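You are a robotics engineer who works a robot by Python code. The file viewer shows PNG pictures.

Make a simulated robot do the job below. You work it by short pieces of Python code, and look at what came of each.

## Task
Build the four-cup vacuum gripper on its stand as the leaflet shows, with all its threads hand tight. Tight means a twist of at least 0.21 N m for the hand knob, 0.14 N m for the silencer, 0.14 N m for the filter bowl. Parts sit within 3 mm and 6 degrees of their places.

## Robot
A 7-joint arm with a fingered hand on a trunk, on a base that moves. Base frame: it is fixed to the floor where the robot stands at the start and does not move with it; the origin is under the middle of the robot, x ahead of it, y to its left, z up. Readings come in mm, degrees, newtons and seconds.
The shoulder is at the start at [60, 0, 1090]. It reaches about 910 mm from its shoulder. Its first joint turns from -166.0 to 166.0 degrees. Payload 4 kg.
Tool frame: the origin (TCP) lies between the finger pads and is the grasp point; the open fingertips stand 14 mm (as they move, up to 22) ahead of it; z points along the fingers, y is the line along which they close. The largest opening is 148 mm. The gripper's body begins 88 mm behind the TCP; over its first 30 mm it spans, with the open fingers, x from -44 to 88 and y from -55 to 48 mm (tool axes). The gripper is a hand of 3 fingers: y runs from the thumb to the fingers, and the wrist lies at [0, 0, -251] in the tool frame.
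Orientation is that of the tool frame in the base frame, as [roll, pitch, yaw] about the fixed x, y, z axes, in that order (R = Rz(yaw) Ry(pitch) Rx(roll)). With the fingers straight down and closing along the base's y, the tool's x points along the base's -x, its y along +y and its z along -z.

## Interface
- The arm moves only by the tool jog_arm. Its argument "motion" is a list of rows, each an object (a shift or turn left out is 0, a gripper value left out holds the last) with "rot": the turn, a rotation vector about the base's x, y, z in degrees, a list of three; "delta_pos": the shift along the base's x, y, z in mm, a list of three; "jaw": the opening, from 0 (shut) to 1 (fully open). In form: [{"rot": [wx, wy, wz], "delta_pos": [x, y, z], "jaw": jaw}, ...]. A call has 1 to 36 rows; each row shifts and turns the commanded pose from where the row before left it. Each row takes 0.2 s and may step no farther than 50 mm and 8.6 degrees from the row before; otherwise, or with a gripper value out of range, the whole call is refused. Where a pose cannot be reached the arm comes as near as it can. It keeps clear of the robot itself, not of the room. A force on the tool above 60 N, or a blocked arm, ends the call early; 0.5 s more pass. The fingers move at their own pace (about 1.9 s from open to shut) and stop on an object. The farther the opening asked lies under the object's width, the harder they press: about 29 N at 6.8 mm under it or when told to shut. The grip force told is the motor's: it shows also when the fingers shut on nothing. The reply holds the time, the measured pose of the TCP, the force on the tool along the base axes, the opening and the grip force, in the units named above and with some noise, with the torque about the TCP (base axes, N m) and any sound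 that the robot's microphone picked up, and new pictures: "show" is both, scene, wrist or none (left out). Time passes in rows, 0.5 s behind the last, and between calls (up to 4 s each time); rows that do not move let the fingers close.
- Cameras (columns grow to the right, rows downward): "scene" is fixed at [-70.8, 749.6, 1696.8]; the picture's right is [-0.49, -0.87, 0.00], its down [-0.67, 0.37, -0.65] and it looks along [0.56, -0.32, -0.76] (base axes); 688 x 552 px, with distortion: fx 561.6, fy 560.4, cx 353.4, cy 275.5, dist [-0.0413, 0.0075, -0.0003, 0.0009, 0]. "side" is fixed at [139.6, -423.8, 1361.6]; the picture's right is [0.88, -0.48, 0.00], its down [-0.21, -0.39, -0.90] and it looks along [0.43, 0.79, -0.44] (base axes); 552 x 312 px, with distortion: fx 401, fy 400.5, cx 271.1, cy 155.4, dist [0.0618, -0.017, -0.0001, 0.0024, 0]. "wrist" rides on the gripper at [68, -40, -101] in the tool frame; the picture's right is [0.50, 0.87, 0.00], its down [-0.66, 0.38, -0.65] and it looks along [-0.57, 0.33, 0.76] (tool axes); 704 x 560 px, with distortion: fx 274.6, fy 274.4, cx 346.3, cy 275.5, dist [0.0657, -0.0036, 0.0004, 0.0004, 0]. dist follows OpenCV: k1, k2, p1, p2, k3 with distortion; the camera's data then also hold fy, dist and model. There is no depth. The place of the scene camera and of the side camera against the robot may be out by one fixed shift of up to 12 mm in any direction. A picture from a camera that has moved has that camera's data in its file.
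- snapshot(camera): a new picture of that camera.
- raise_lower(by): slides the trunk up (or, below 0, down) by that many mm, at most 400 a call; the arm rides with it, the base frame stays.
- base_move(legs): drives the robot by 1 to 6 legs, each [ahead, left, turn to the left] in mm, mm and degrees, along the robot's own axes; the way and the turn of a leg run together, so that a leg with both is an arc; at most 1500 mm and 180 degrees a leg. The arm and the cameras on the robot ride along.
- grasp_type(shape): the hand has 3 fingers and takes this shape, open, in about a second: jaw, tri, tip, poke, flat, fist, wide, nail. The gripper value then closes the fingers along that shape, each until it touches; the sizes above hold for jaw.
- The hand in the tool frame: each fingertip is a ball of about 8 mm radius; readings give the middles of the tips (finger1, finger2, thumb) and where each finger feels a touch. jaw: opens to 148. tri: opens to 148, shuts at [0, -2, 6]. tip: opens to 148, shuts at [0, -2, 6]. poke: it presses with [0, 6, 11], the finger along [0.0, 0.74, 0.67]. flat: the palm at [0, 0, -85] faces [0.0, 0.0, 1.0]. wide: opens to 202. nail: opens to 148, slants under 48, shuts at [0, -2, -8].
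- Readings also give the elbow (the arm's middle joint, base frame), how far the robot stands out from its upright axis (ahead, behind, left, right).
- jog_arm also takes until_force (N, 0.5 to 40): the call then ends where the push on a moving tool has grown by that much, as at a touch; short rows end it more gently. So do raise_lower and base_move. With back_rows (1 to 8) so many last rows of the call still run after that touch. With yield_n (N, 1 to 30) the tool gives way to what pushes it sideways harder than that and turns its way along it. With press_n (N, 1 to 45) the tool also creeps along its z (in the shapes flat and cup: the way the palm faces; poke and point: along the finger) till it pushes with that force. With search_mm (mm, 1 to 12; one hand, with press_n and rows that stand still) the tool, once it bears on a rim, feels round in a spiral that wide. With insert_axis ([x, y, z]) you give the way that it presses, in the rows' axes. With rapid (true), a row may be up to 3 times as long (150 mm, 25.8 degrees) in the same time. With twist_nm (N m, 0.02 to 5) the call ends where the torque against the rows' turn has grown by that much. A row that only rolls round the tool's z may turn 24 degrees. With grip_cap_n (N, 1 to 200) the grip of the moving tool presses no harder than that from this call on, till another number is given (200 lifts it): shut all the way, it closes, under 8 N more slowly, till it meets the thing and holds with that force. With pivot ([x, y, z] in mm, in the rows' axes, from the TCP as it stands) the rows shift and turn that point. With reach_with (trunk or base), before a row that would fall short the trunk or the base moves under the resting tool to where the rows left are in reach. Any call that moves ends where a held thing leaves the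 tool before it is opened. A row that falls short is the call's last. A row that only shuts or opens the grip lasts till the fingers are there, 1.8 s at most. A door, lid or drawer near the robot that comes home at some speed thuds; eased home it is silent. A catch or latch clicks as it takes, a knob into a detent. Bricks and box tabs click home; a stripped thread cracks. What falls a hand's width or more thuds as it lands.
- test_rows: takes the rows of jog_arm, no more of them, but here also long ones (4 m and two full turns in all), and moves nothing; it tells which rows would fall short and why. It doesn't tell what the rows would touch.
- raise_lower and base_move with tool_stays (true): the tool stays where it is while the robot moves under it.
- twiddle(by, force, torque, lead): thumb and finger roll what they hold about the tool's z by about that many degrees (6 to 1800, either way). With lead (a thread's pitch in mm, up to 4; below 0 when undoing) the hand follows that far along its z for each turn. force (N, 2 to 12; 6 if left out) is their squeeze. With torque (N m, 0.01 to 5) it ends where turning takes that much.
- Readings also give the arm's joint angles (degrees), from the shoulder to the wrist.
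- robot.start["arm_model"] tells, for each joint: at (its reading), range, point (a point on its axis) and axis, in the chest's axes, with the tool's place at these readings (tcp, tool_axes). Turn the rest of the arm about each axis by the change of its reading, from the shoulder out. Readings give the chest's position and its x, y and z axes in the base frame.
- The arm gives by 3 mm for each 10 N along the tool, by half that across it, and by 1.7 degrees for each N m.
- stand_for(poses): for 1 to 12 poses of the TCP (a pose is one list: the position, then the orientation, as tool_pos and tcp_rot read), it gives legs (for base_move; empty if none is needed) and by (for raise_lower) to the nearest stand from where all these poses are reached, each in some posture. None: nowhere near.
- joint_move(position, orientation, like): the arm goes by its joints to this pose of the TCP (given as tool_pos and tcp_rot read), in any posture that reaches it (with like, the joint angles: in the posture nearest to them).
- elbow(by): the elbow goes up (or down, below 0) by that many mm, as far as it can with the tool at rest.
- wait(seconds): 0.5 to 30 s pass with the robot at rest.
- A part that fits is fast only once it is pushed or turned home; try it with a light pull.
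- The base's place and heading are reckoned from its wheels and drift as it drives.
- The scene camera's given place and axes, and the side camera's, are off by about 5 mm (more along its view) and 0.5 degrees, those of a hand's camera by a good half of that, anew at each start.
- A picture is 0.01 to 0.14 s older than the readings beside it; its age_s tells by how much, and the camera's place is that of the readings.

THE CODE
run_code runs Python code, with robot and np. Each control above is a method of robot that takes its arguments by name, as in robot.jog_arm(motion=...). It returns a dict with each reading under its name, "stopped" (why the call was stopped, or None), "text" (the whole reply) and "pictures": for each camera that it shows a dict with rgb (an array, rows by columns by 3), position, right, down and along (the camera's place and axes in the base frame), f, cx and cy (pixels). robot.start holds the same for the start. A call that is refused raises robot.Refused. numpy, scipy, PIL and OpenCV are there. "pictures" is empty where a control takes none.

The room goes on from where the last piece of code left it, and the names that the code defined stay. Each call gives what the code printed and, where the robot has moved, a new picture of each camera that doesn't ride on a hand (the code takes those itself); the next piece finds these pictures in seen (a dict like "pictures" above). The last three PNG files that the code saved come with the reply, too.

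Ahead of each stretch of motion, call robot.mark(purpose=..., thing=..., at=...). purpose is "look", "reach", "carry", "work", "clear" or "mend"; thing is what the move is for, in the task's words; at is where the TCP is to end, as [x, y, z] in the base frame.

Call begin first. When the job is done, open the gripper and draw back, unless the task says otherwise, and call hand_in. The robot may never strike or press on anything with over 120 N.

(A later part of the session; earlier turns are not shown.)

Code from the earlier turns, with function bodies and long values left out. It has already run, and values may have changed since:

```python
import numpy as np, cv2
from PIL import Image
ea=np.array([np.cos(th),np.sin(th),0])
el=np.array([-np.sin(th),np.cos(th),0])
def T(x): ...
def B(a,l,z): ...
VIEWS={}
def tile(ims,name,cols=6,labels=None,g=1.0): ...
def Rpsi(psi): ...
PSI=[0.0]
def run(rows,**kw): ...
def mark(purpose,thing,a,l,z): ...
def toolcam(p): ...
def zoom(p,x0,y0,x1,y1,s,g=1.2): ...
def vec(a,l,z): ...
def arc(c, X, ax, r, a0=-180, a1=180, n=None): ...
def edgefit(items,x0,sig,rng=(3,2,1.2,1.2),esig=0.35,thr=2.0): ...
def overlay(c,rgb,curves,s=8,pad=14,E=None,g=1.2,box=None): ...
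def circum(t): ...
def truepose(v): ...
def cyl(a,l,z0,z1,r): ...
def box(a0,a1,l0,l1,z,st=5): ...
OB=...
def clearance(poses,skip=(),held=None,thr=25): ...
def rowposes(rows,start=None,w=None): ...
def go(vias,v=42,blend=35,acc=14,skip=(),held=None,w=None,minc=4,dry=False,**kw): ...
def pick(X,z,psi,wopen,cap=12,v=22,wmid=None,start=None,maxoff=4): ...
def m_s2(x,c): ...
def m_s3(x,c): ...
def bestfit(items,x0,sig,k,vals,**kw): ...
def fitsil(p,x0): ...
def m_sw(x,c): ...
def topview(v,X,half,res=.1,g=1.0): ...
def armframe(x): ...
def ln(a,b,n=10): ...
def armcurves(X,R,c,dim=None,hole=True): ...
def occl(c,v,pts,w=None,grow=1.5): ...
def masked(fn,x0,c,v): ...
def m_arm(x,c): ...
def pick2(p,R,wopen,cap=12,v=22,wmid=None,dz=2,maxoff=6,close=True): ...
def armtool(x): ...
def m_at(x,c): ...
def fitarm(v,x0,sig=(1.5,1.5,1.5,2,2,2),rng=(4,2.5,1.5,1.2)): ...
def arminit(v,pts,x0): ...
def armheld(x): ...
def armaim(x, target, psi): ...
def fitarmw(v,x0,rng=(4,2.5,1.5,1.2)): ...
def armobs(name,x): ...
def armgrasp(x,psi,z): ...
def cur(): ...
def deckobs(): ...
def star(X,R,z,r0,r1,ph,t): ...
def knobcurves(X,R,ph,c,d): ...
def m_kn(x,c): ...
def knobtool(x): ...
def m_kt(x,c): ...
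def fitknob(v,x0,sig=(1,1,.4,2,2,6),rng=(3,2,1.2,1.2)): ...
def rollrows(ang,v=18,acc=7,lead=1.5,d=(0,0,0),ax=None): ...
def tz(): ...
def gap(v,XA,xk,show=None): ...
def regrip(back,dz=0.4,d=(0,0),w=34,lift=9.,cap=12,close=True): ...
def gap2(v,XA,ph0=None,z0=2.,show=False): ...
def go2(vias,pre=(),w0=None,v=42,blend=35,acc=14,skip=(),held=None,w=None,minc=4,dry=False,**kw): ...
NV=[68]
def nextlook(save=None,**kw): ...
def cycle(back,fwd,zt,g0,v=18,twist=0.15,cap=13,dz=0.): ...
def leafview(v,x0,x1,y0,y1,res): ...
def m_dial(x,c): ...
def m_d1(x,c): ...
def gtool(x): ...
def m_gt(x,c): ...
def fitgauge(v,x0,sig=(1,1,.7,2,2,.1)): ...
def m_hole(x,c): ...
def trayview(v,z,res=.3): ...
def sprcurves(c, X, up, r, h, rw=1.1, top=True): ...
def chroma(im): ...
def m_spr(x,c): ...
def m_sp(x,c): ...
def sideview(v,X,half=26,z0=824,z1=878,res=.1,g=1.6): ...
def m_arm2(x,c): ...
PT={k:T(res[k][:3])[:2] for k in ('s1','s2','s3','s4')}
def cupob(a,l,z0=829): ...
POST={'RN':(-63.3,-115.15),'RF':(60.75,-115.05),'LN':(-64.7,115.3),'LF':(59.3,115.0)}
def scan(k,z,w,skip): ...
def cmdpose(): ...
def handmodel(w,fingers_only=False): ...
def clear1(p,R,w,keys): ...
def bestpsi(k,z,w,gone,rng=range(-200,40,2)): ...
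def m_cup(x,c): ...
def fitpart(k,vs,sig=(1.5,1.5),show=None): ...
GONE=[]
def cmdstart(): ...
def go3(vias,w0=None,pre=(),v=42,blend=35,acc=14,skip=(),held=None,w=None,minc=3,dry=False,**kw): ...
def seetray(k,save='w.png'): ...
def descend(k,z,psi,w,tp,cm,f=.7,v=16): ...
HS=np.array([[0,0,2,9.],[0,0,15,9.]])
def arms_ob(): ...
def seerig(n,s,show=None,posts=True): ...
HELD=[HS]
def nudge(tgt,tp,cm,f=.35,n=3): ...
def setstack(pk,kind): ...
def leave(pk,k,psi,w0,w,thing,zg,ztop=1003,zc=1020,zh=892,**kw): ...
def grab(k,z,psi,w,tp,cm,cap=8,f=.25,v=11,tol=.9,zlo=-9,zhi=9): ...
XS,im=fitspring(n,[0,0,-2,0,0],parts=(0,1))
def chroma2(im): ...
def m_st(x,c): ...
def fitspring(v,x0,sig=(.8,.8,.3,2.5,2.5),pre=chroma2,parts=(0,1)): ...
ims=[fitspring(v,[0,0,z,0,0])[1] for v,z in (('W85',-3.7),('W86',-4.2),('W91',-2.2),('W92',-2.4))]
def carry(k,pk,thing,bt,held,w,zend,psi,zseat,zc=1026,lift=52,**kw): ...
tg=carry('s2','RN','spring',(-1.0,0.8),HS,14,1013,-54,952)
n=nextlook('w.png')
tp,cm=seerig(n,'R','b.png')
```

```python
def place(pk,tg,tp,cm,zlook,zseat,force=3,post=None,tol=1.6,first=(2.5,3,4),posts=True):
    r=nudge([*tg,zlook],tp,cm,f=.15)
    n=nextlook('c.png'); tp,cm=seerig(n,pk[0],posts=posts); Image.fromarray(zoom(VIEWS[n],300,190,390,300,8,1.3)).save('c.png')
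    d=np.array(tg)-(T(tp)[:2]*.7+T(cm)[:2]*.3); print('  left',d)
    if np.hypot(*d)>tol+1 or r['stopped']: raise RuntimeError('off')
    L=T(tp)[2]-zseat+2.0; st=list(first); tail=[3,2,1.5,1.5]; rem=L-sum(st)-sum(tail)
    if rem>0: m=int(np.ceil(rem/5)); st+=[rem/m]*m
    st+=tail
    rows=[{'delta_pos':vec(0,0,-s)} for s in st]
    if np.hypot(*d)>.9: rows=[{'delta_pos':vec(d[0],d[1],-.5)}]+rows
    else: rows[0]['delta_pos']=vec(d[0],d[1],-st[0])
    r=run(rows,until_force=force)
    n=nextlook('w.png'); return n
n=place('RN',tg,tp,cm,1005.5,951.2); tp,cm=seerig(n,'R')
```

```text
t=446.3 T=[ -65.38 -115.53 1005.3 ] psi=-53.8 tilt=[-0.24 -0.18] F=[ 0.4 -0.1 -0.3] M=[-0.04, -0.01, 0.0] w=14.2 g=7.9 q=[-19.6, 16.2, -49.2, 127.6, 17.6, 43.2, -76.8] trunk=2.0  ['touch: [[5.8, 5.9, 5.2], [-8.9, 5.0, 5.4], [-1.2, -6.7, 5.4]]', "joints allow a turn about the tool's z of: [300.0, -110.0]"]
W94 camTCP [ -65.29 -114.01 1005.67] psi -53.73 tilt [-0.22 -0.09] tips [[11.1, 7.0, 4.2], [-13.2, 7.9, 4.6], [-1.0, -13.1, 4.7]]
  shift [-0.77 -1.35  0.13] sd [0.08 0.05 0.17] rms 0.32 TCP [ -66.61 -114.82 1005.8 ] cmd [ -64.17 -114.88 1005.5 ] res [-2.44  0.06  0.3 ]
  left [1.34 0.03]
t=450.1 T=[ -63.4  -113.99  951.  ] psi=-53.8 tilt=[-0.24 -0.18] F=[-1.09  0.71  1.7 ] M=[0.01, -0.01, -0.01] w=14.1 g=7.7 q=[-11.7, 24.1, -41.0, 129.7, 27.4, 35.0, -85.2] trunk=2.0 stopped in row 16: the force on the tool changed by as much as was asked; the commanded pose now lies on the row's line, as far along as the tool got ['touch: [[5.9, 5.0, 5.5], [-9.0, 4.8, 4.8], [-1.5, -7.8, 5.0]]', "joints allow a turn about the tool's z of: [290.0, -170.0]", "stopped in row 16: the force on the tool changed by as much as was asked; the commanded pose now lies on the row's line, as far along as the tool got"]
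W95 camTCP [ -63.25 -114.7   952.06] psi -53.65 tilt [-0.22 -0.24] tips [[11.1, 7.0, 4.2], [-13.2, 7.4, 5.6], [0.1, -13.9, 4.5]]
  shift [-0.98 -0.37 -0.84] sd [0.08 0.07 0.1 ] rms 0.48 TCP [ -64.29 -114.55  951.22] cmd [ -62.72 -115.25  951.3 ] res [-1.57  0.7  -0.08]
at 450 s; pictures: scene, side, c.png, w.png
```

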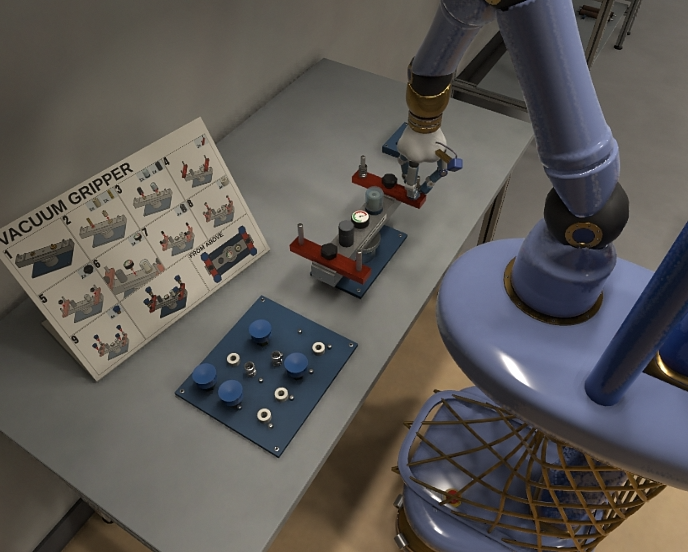

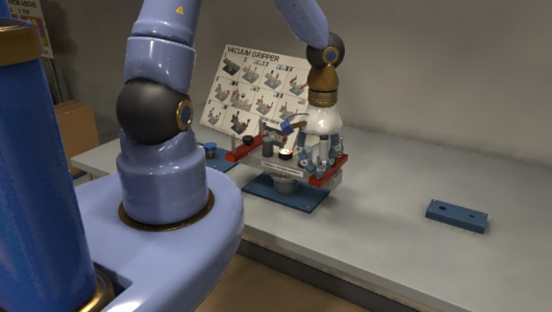

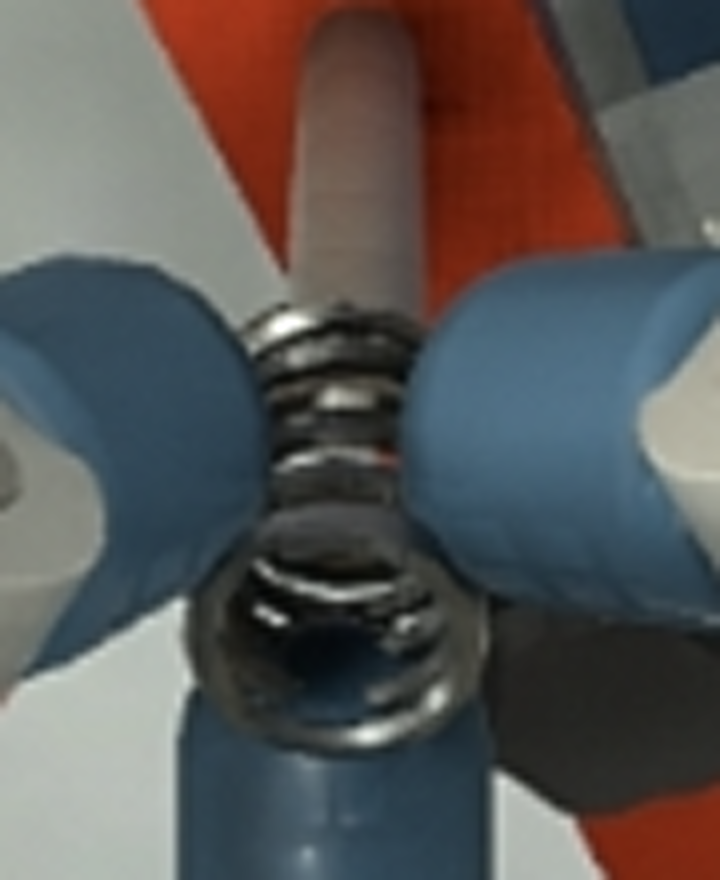

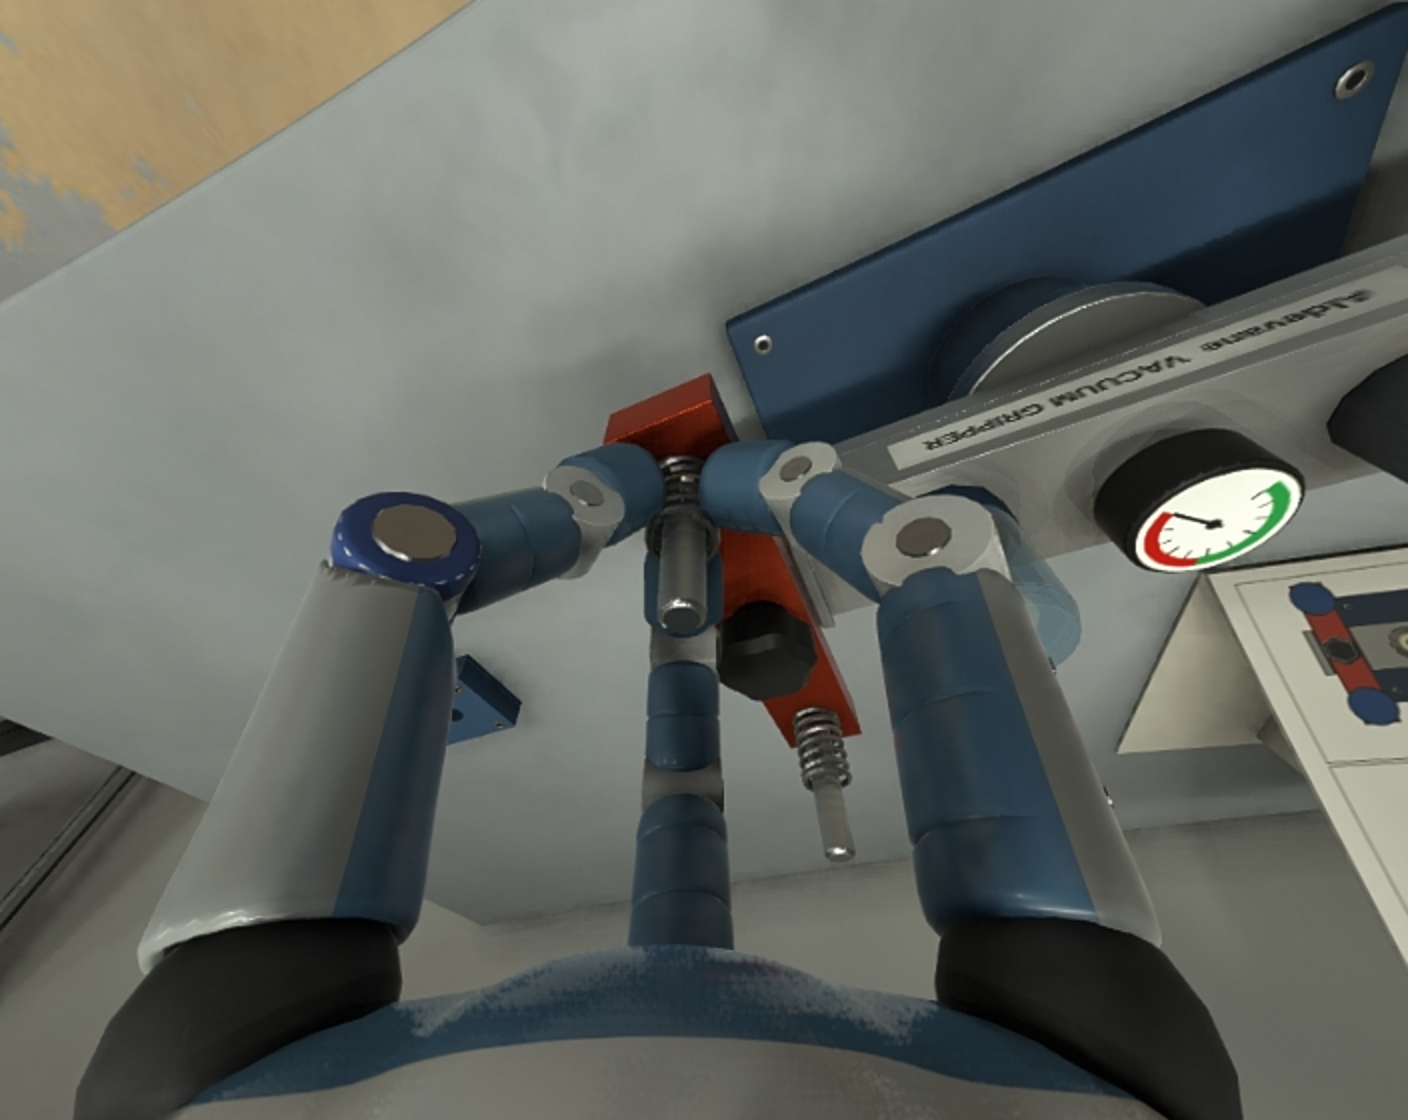

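```python
r=leave('RN','s4',-8,27,27,'spring',853.5); setstack('RN','spring')
n,tp,cm=seetray('s4'); q=fitpart('s4',[n]); print(PT['s4'],q)
```

```text
19 rows; clearance {'armRnear': (7.2, 5), 'armR': (11.5, 0)}
t=455.2 T=[ 17.78 343.53 890.7 ] psi=-8.2 tilt=[0.11 0.08] F=[-0.24  0.81 -0.3 ] M=[0.01, 0.02, 0.0] w=27.4 g=0.0 q=[-50.5, 47.4, -17.5, 92.8, 19.0, 42.7, -56.7] trunk=2.0  ["joints allow a turn about the tool's z of: [260.0, -170.0]"]
W96 camTCP [ 17.72 344.37 890.33] psi -8.06 tilt [0.13 0.12] tips [[17.9, 10.0, 6.2], [-18.1, 9.5, 6.3], [-0.1, -21.1, 6.2]]
  used ['s4', 'cup1', 'cup2', 'cup3', 'cup4', 'sp2', 'sp3', 'sp4'] shift [ 0.07 -0.87  0.37] rms 0.38 TCP [ 17.36 343.58 890.7 ] cmd [ 18.32 345.46 892.37] res [-0.97 -1.88 -1.67]
[ 18.13 345.41] [ 17.91 345.27]
at 455 s; pictures: scene, side, w.png
```

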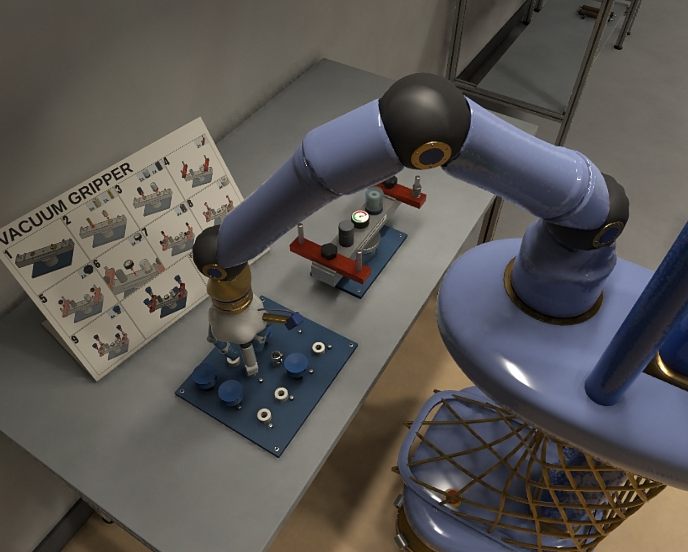

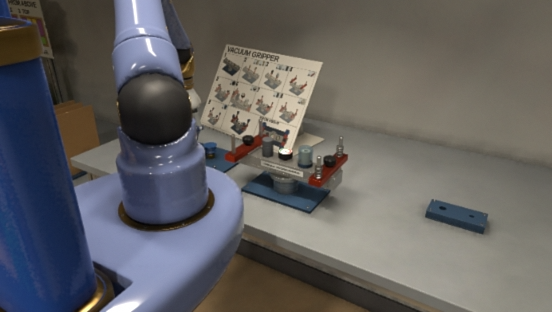

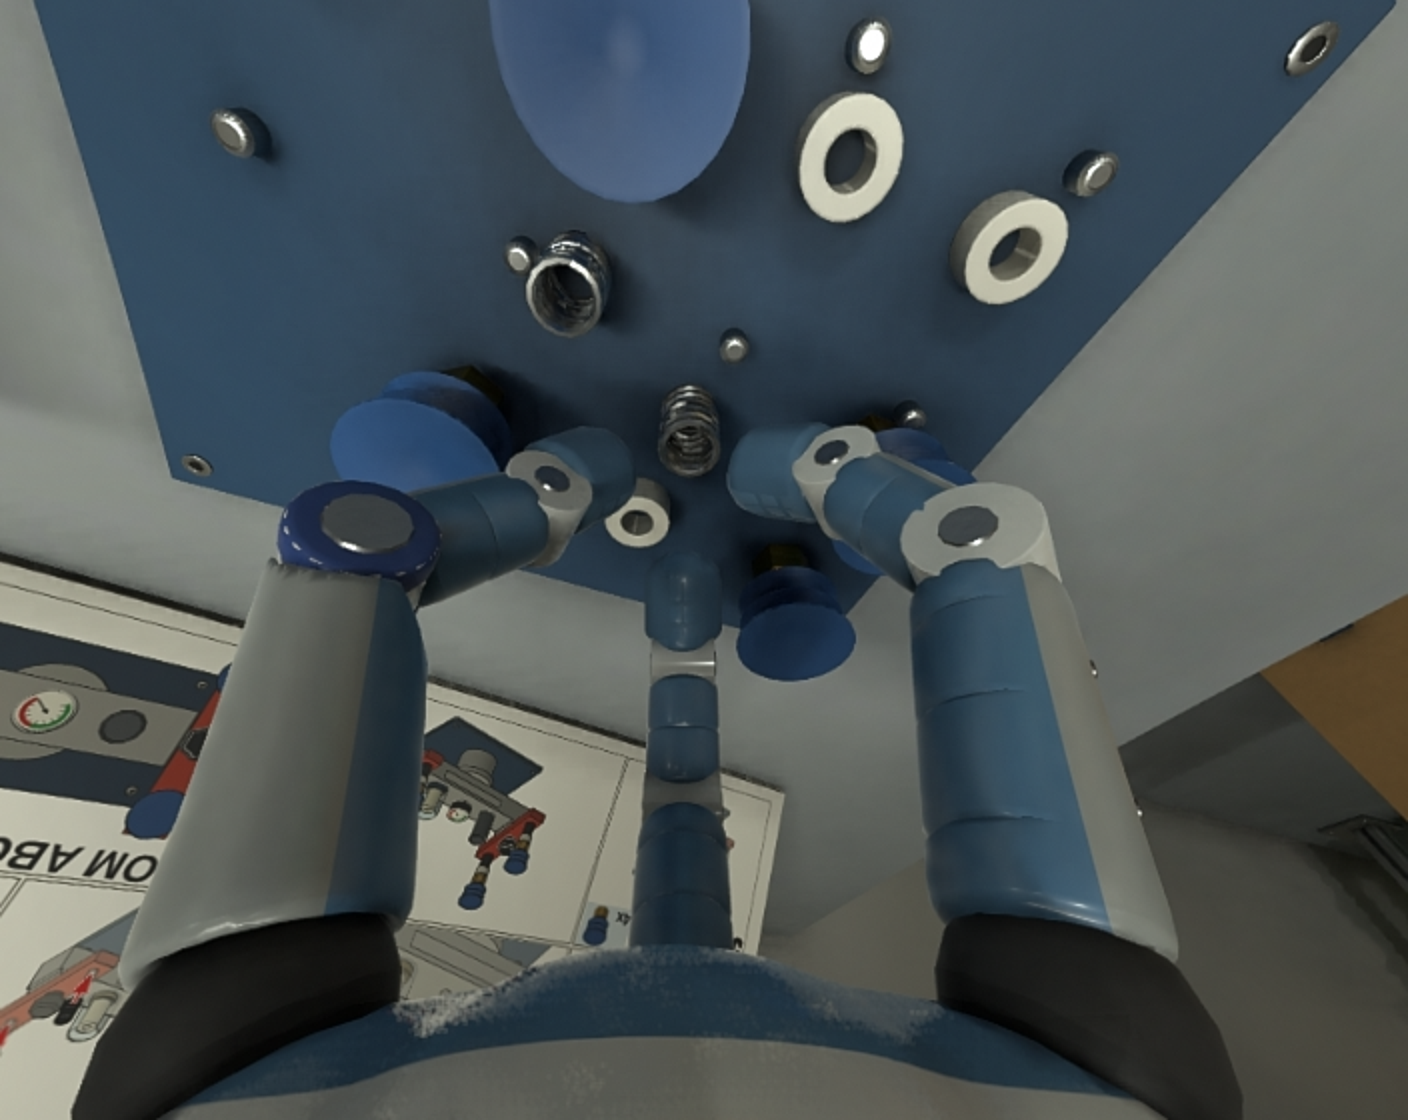

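```python
PT['s4']=(PT['s4']+q)/2
r=grab('s4',853.5,-8,27,tp,cm)
n=nextlook('w.png'); n0='W%d'%(NV[0]-2)
def inhand(k,n0,n,z):
    x0,_=fitspring(n0,[0,0,z,0,0]); x1,im=fitspring(n,[0,0,z,0,0]); tp0,R0=truepose(n0); t0=R0.T@(B(*PT[k],830)-tp0)
    b=lambda x:(lambda X,up:X-up*26)(*gtool(x)); est=t0[:2]+(b(x1)-b(x0))[:2]; tc=circum(VIEWS[n]['tips'])[0][:2]
    print('bottom by picture',est,'tips',tc); Image.fromarray(im).save('a.png'); return (est+tc*.7)/2
bt=inhand('s4',n0,n,-2.3); print(bt)
```

```text
clearance {'sp4': (5.6, 14), 'pins': (6.6, 14)}
t=456.5 T=[ 19.14 346.21 854.  ] psi=-8.2 tilt=[0.11 0.08] F=[-0.29  0.5  -0.7 ] M=[-0.01, -0.01, -0.04] w=27.4 g=0.1 q=[-50.4, 52.1, -17.1, 91.6, 21.4, 39.5, -58.2] trunk=2.0  ["joints allow a turn about the tool's z of: [260.0, -170.0]"]
W97 camTCP [ 18.37 346.18 853.91] psi -8.15 tilt [0.15 0.04] tips [[17.9, 10.0, 6.2], [-18.1, 9.5, 6.3], [-0.1, -21.1, 6.2]]
  used ['s4', 'cup1', 'cup2', 'cup3', 'cup4', 'sp2', 'sp3', 'sp4'] shift [-0.27 -0.87  0.08] rms 0.41 TCP [ 17.72 345.56 853.99] cmd [ 18.31 345.85 853.83] res [-0.59 -0.29  0.16]
  left [ 0.3  -0.22 -0.49]
t=457.8 T=[ 19.05 346.26 854.2 ] psi=-8.2 tilt=[0.13 0.18] F=[-0.01  1.03  0.  ] M=[-0.02, 0.01, 0.01] w=14.8 g=7.7 q=[-50.4, 52.0, -17.1, 91.7, 21.4, 39.4, -58.2] trunk=2.0  ['mean force: [-0.2, -0.2, 0.5]', 'touch: [[7.0, 4.9, 5.1], [-7.6, 4.4, 5.0], [-0.6, -7.7, 5.0]]', "joints allow a turn about the tool's z of: [260.0, -170.0]"]
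W98 camTCP [ 18.32 346.3  854.16] psi -8.14 tilt [0.17 0.07] tips [[11.9, 6.9, 4.8], [-12.8, 7.1, 5.1], [-0.4, -13.2, 4.9]]
spring in tool [ 0.85 -0.42 -2.19 -0.49  1.01] bottom in tool [ 1.31 -0.2  23.8 ] rms 0.50 tips [ 0.04 -0.42  6.23] up [ 0.78 -0.66]
spring in tool [-0.07  0.85 -2.37 -2.6   2.73] bottom in tool [ 1.17  2.03 23.57] rms 0.21 tips [-0.5   0.68  4.93] up [ 2.16 -3.03]
bottom by picture [-0.4   2.03] tips [-0.5   0.68]
[-0.38  1.25]
at 458 s; pictures: scene, side, w.png, a.png
```

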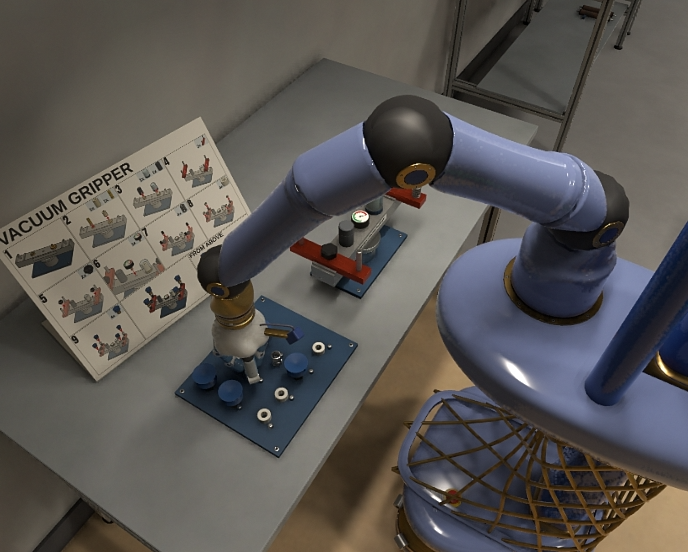

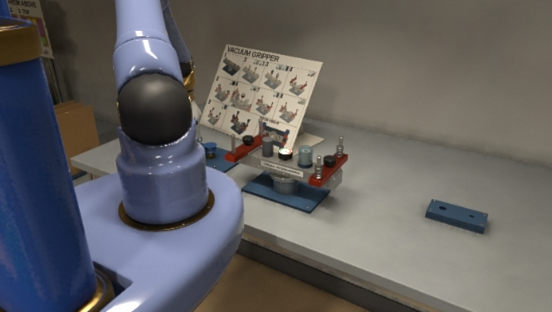

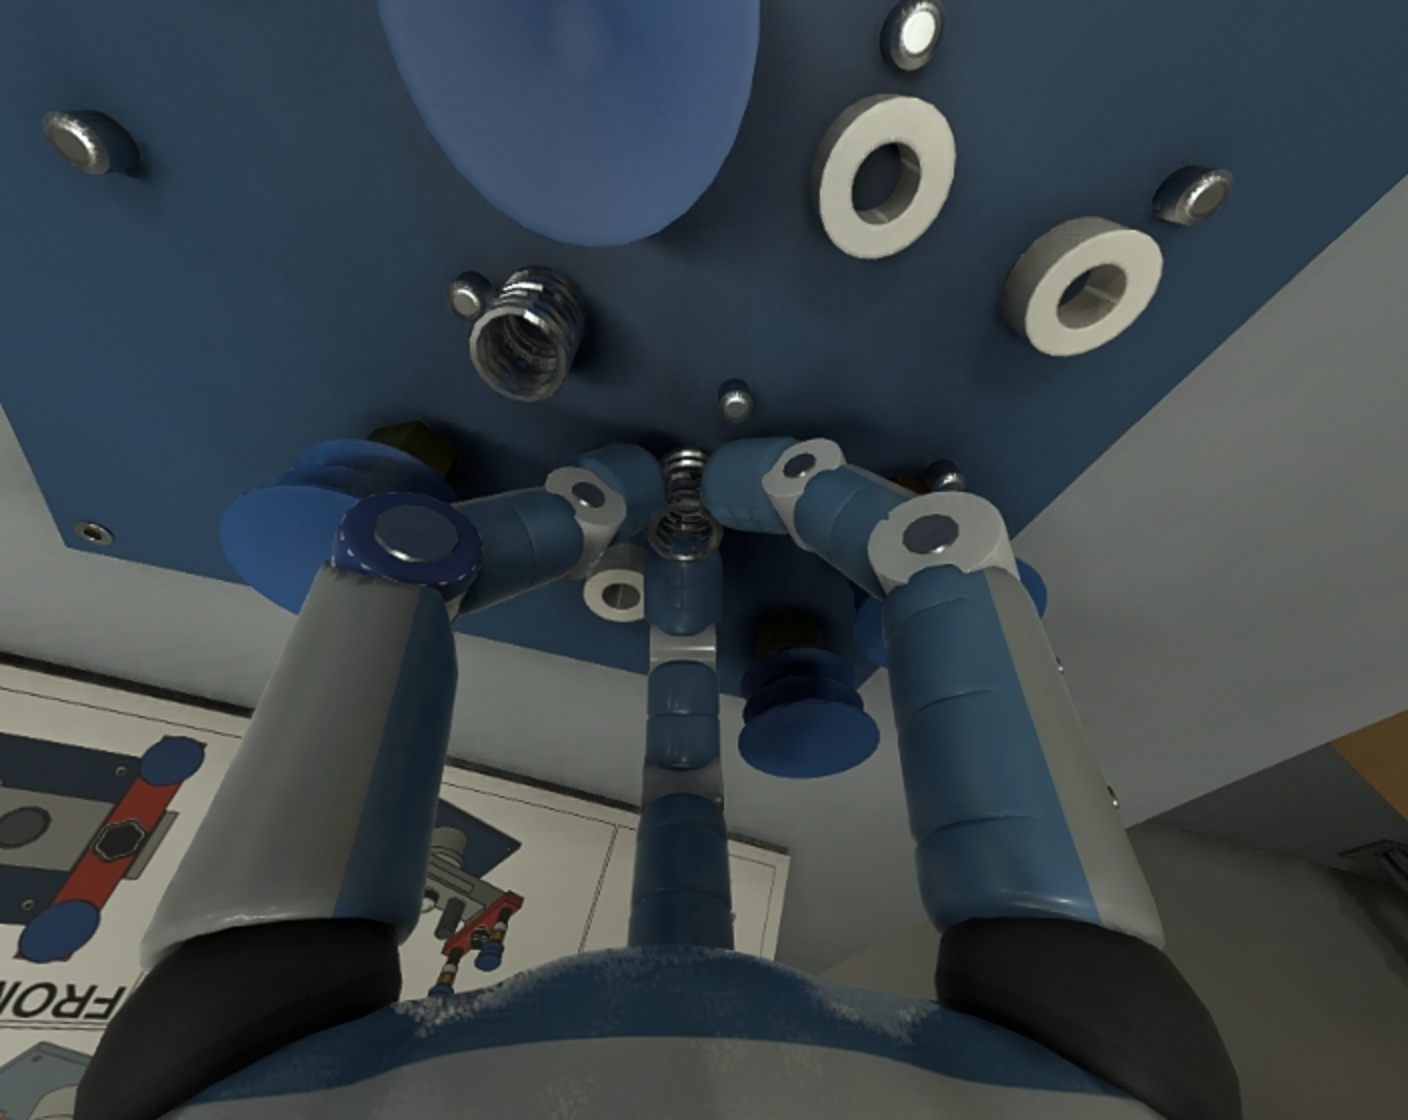

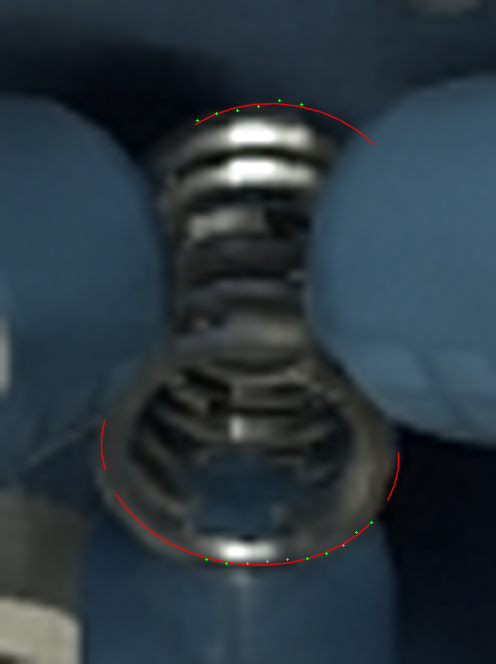

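```python
tg=carry('s4','LF','spring',(-0.4,0.6),HS,14,1013,-15,952)
n=nextlook(); tp,cm=seerig(n,'L','b.png'); print(tg)
n=place('LF',tg,tp,cm,1006,951.8); tp,cm=seerig(n,'L')
```

```text
12 rows; clearance {'armLfar': (10.0, 35), 'sp4': (10.7, 0), 'pins': (9.8, 0)}
t=460.7 T=[  59.32  113.3  1010.4 ] psi=-14.8 tilt=[-0.61  0.06] F=[-0.62  0.11 -0.2 ] M=[-0.01, 0.02, -0.01] w=14.1 g=7.2 q=[-33.1, 27.6, -28.1, 104.9, 16.3, 52.1, -76.8] trunk=2.0  ['touch: [[6.6, 5.7, 4.5], [-9.0, 5.9, 5.3], [-2.6, -7.6, 5.1]]', "joints allow a turn about the tool's z of: [290.0, -160.0]"]
W99 camTCP [  56.85  115.03 1011.11] psi -14.99 tilt [-0.61  0.03] tips [[11.9, 6.9, 4.8], [-13.9, 6.4, 5.4], [-0.4, -13.2, 4.9]]
  shift [ 0.66 -0.02 -0.21] sd [0.07 0.05 0.15] rms 0.36 TCP [  57.42  114.69 1010.9 ] cmd [  58.9   114.93 1013.17] res [-1.49 -0.23 -2.28]
[ 58.76 114.52]
t=461.7 T=[  58.33  113.15 1004.6 ] psi=-14.8 tilt=[-0.61  0.06] F=[ 0.76 -0.07 -0.9 ] M=[0.05, 0.01, 0.02] w=14.1 g=8.4 q=[-32.7, 28.1, -27.8, 105.3, 16.6, 51.2, -77.1] trunk=2.0  ['touch: [[5.6, 6.2, 5.4], [-9.2, 5.0, 5.4], [-1.5, -7.0, 4.7]]', "joints allow a turn about the tool's z of: [290.0, -160.0]"]
W100 camTCP [  57.2   113.11 1004.61] psi -15.01 tilt [-0.67  0.  ] tips [[12.1, 7.7, 5.6], [-12.2, 7.4, 4.2], [-0.4, -13.2, 4.9]]
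  shift [-0.44  0.61  0.01] sd [0.07 0.05 0.14] rms 0.33 TCP [  57.11  113.85 1004.62] cmd [  59.22  114.49 1006.24] res [-2.11 -0.64 -1.62]
  left [1.01 0.48]
t=465.5 T=[ 58.58 114.85 953.7 ] psi=-14.8 tilt=[-0.51  0.03] F=[-0.16  0.54  1.  ] M=[0.0, -0.04, 0.01] w=13.5 g=8.1 q=[-30.2, 33.6, -24.6, 107.1, 19.5, 44.1, -79.3] trunk=2.0 stopped in row 16: the force on the tool changed by as much as was asked; the commanded pose now lies on the row's line, as far along as the tool got ['touch: [[7.5, 6.2, 5.2], [-7.8, 4.5, 4.2], [-0.8, -7.1, 5.0]]', "joints allow a turn about the tool's z of: [290.0, -160.0]", "stopped in row 16: the force on the tool changed by as much as was asked; the commanded pose now lies on the row's line, as far along as the tool got"]
W101 camTCP [ 58.28 114.73 952.76] psi -14.95 tilt [-0.64  0.04] tips [[11.9, 6.7, 5.7], [-12.2, 7.4, 4.2], [0.1, -13.4, 5.9]]
  shift [0.31 0.04 0.3 ] sd [0.11 0.07 0.14] rms 0.59 TCP [ 58.57 114.62 953.06] cmd [ 60.47 114.96 953.13] res [-1.9  -0.34 -0.07]
at 466 s; pictures: scene, side, b.png, c.png, w.png
```

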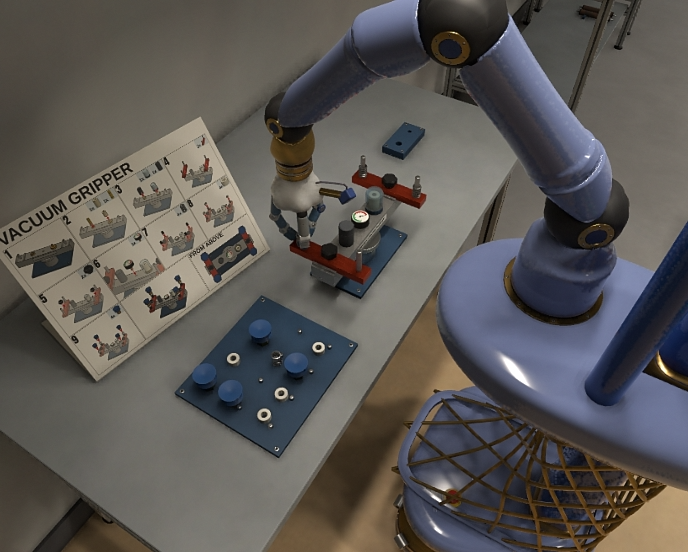

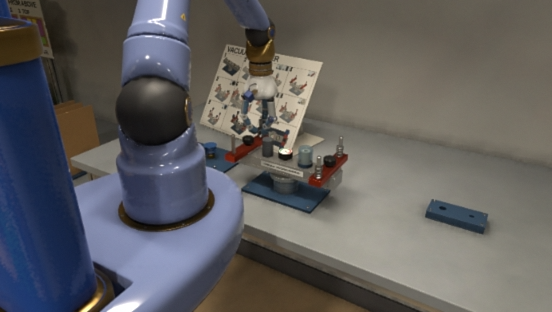

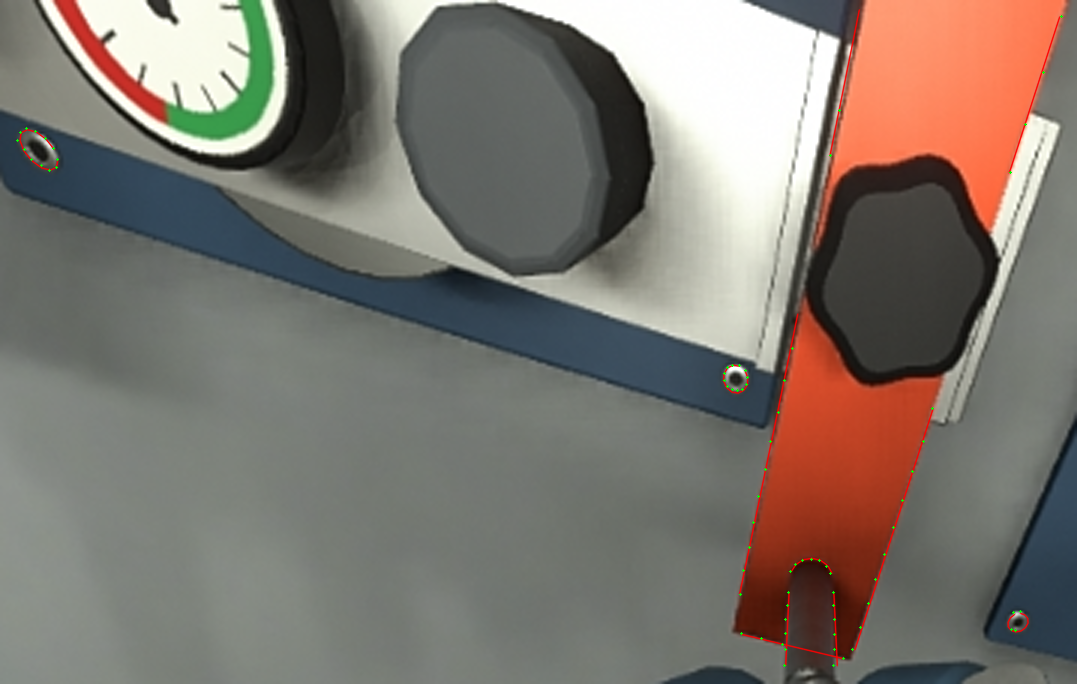

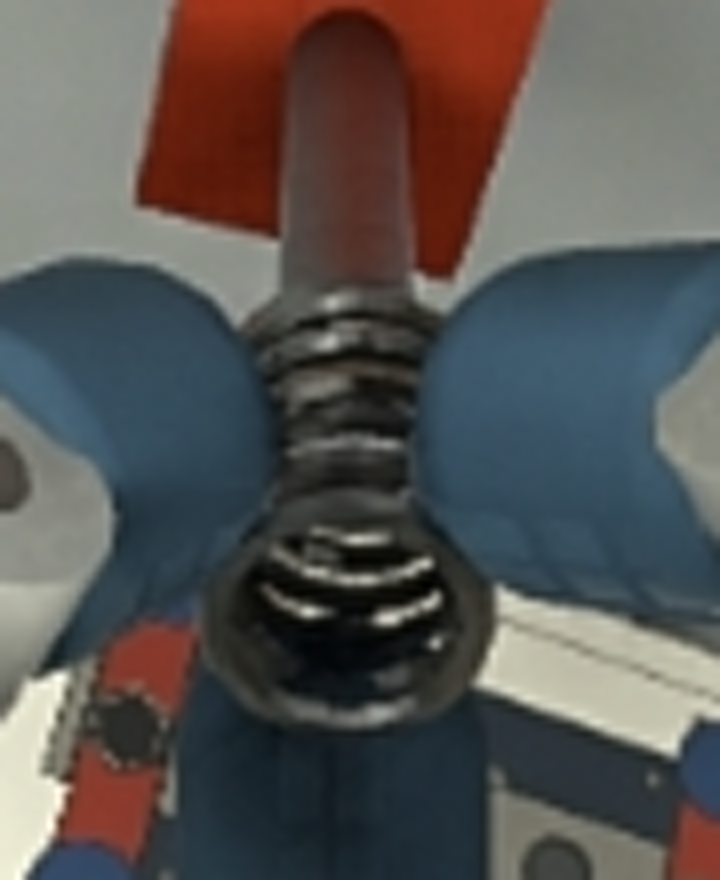

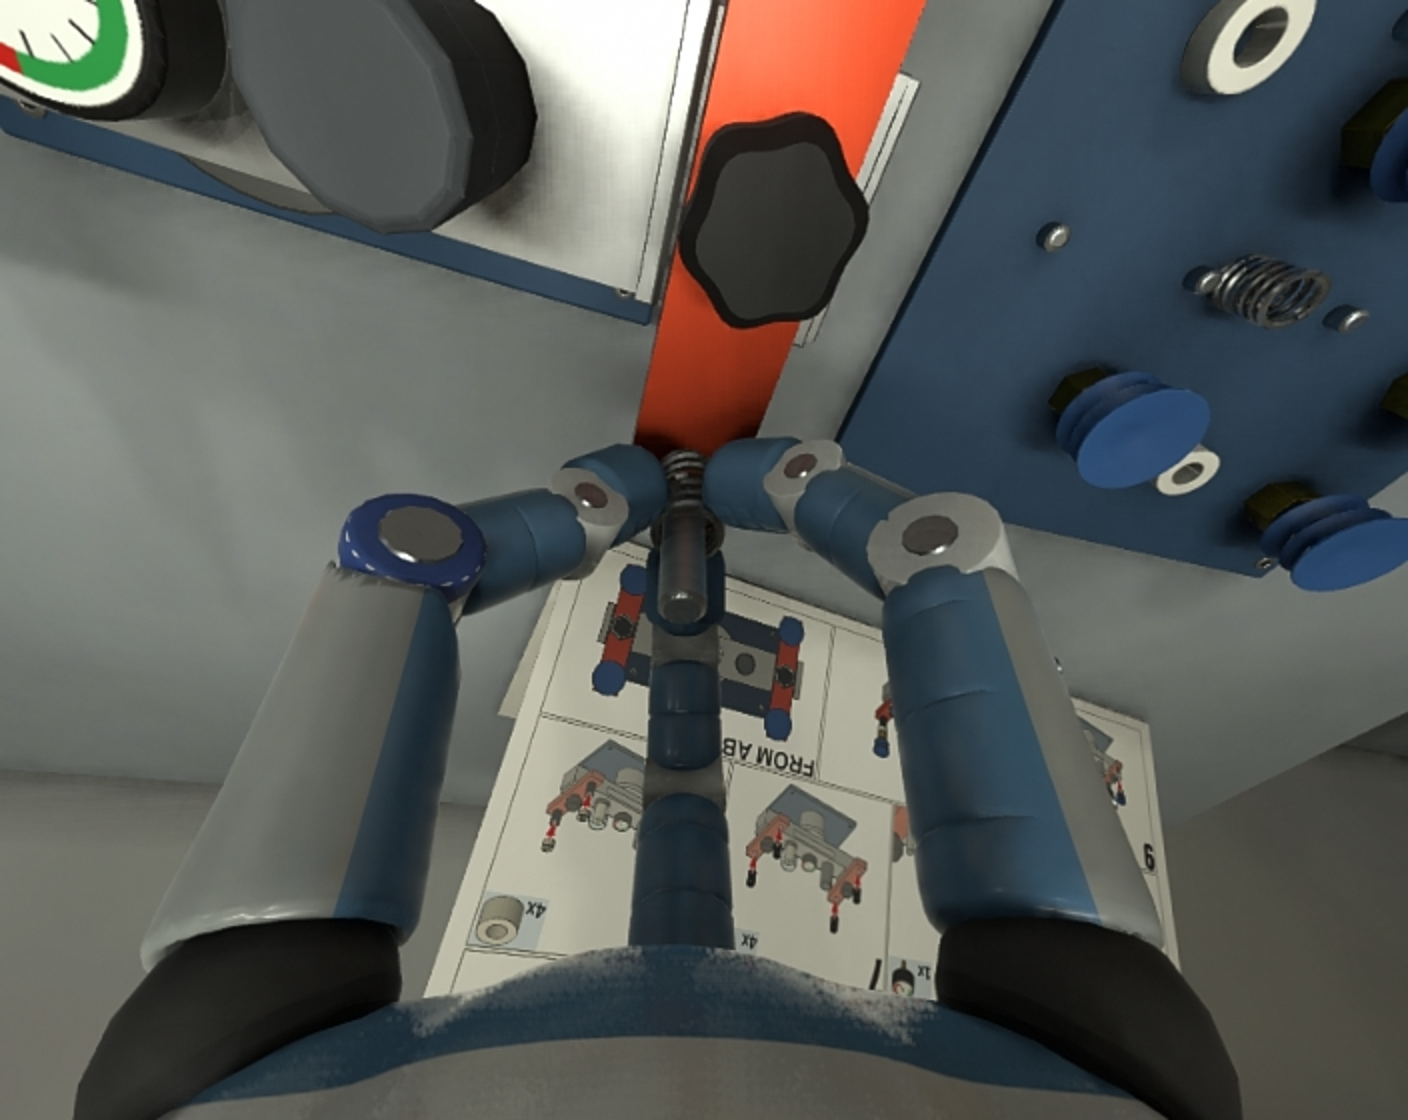

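```python
for w_ in (25,26,27): bestpsi('s3',854.5,w_,GONE,range(-30,-8,1))
r=leave('LF','s3',-18.5,27,25.5,'spring',854.5); setstack('LF','spring')
n,tp,cm=seetray('s3'); q=fitpart('s3',[n]); print(PT['s3'],q)
```

```text
s3 854.5 25 [(-18, 3.5, 'cup2')]
s3 854.5 26 [(-18, 3.5, 'cup2')]
s3 854.5 27 [(-18, 3.5, 'cup2')]
13 rows; clearance {'armLfar': (6.7, 2)}
t=469.4 T=[ -7.88 303.31 888.5 ] psi=-18.6 tilt=[ 0.35 -0.22] F=[-0.16 -0.71 -0.6 ] M=[-0.01, 0.02, 0.0] w=28.2 g=0.0 q=[-50.7, 42.1, -18.2, 104.5, 20.1, 36.4, -50.0] trunk=2.0  ["joints allow a turn about the tool's z of: [260.0, -190.0]"]
W102 camTCP [-10.   304.37 889.48] psi -18.51 tilt [ 0.31 -0.16] tips [[18.6, 11.0, 5.9], [-18.0, 9.8, 5.6], [-0.7, -21.0, 5.5]]
  used ['s3', 'cup1', 'cup2', 'sp1', 'sp2', 'sp3', 'sp4'] shift [ 0.17 -1.05  0.11] rms 0.29 TCP [-10.36 303.37 889.59] cmd [ -8.53 303.63 891.87] res [-1.83 -0.26 -2.28]
[ -8.02 303.71] [ -8.38 303.43]
at 469 s; pictures: scene, side, w.png
```

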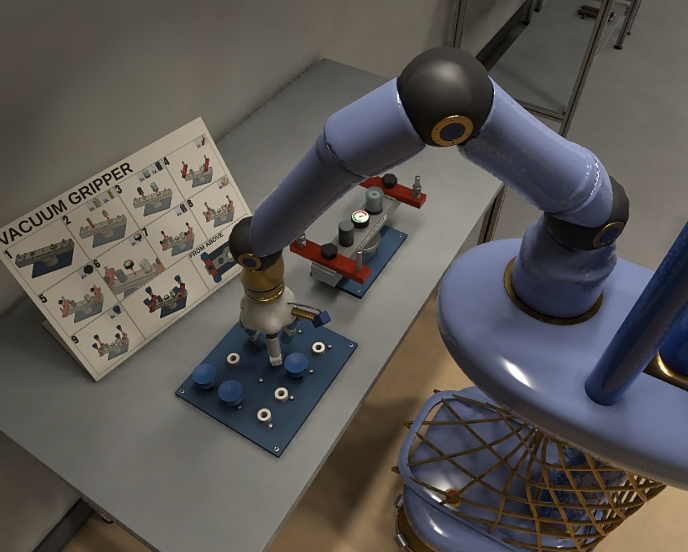

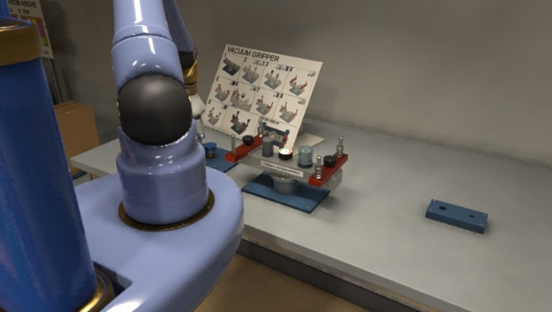

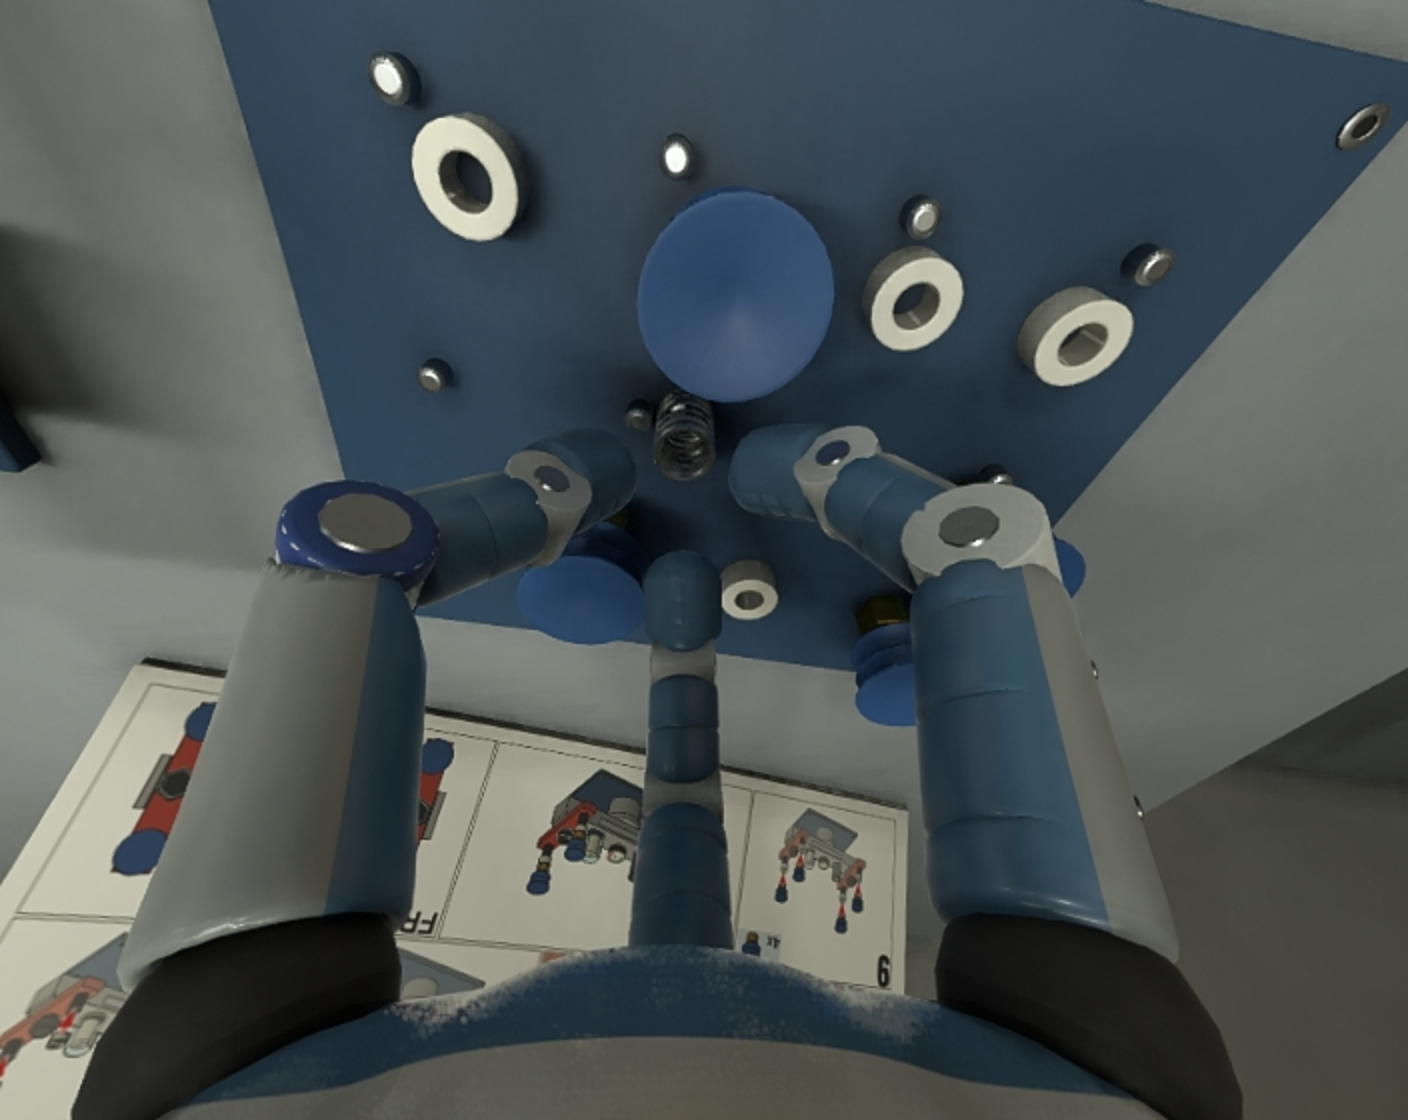

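```python
PT['s3']=(PT['s3']+q)/2
r=grab('s3',854.0,-18.3,27,tp,cm,f=.3,v=9)
n=nextlook('w.png'); n0='W%d'%(NV[0]-2)
bt=inhand('s3',n0,n,-1.8); print(bt)
```

```text
clearance {'cup1': (3.1, 17), 'cup2': (3.8, 12), 'pins': (5.8, 17)}
t=471.0 T=[ -8.09 303.77 854.7 ] psi=-18.3 tilt=[ 0.19 -0.06] F=[ 0.1   0.18 -0.4 ] M=[0.0, 0.0, 0.04] w=28.2 g=0.1 q=[-49.6, 46.8, -16.9, 103.7, 22.9, 32.8, -52.7] trunk=2.0  ["joints allow a turn about the tool's z of: [260.0, -190.0]"]
W103 camTCP [ -9.22 304.36 853.43] psi -18.12 tilt [ 0.1 -0. ] tips [[18.6, 11.0, 5.9], [-18.0, 9.8, 5.6], [-0.7, -21.0, 5.5]]
  used ['s3', 'cup1', 'cup2', 'cup3', 'sp1', 'sp2', 'sp3', 'sp4'] shift [-0.54 -0.9   0.37] rms 0.45 TCP [-10.12 303.83 853.8 ] cmd [ -7.59 303.64 854.8 ] res [-2.53  0.19 -1.  ]
  left [ 1.92 -0.25  0.2 ]
t=472.6 T=[ -6.05 305.62 853.1 ] psi=-18.3 tilt=[ 0.19 -0.06] F=[-0.03  0.36  0.1 ] M=[-0.03, 0.0, -0.01] w=13.9 g=7.9 q=[-49.4, 47.0, -16.9, 103.3, 22.9, 33.0, -52.7] trunk=2.0  ['mean force: [0.19, -0.28, 0.49]', 'touch: [[8.5, 3.8, 5.0], [-8.4, 3.5, 5.0], [-0.6, -9.4, 6.2]]', "joints allow a turn about the tool's z of: [260.0, -180.0]"]
W104 camTCP [ -7.33 304.2  853.61] psi -18.23 tilt [0.22 0.05] tips [[11.0, 7.1, 5.3], [-11.5, 6.8, 4.2], [-0.2, -14.1, 6.3]]
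spring in tool [-2.09  0.27 -1.97  1.8   5.55] bottom in tool [ 0.42 -0.55 23.89] rms 0.43 tips [0.64 0.01 5.67] up [ 5.73 -0.02]
spring in tool [-0.78 -0.26 -1.82 -0.63 -3.07] bottom in tool [-2.18  0.03 24.14] rms 0.19 tips [-0.15 -0.57  5.27] up [-3.33  0.32]
bottom by picture [-4.46  0.92] tips [-0.15 -0.57]
[-2.28  0.26]
at 473 s; pictures: scene, side, w.png, a.png
```

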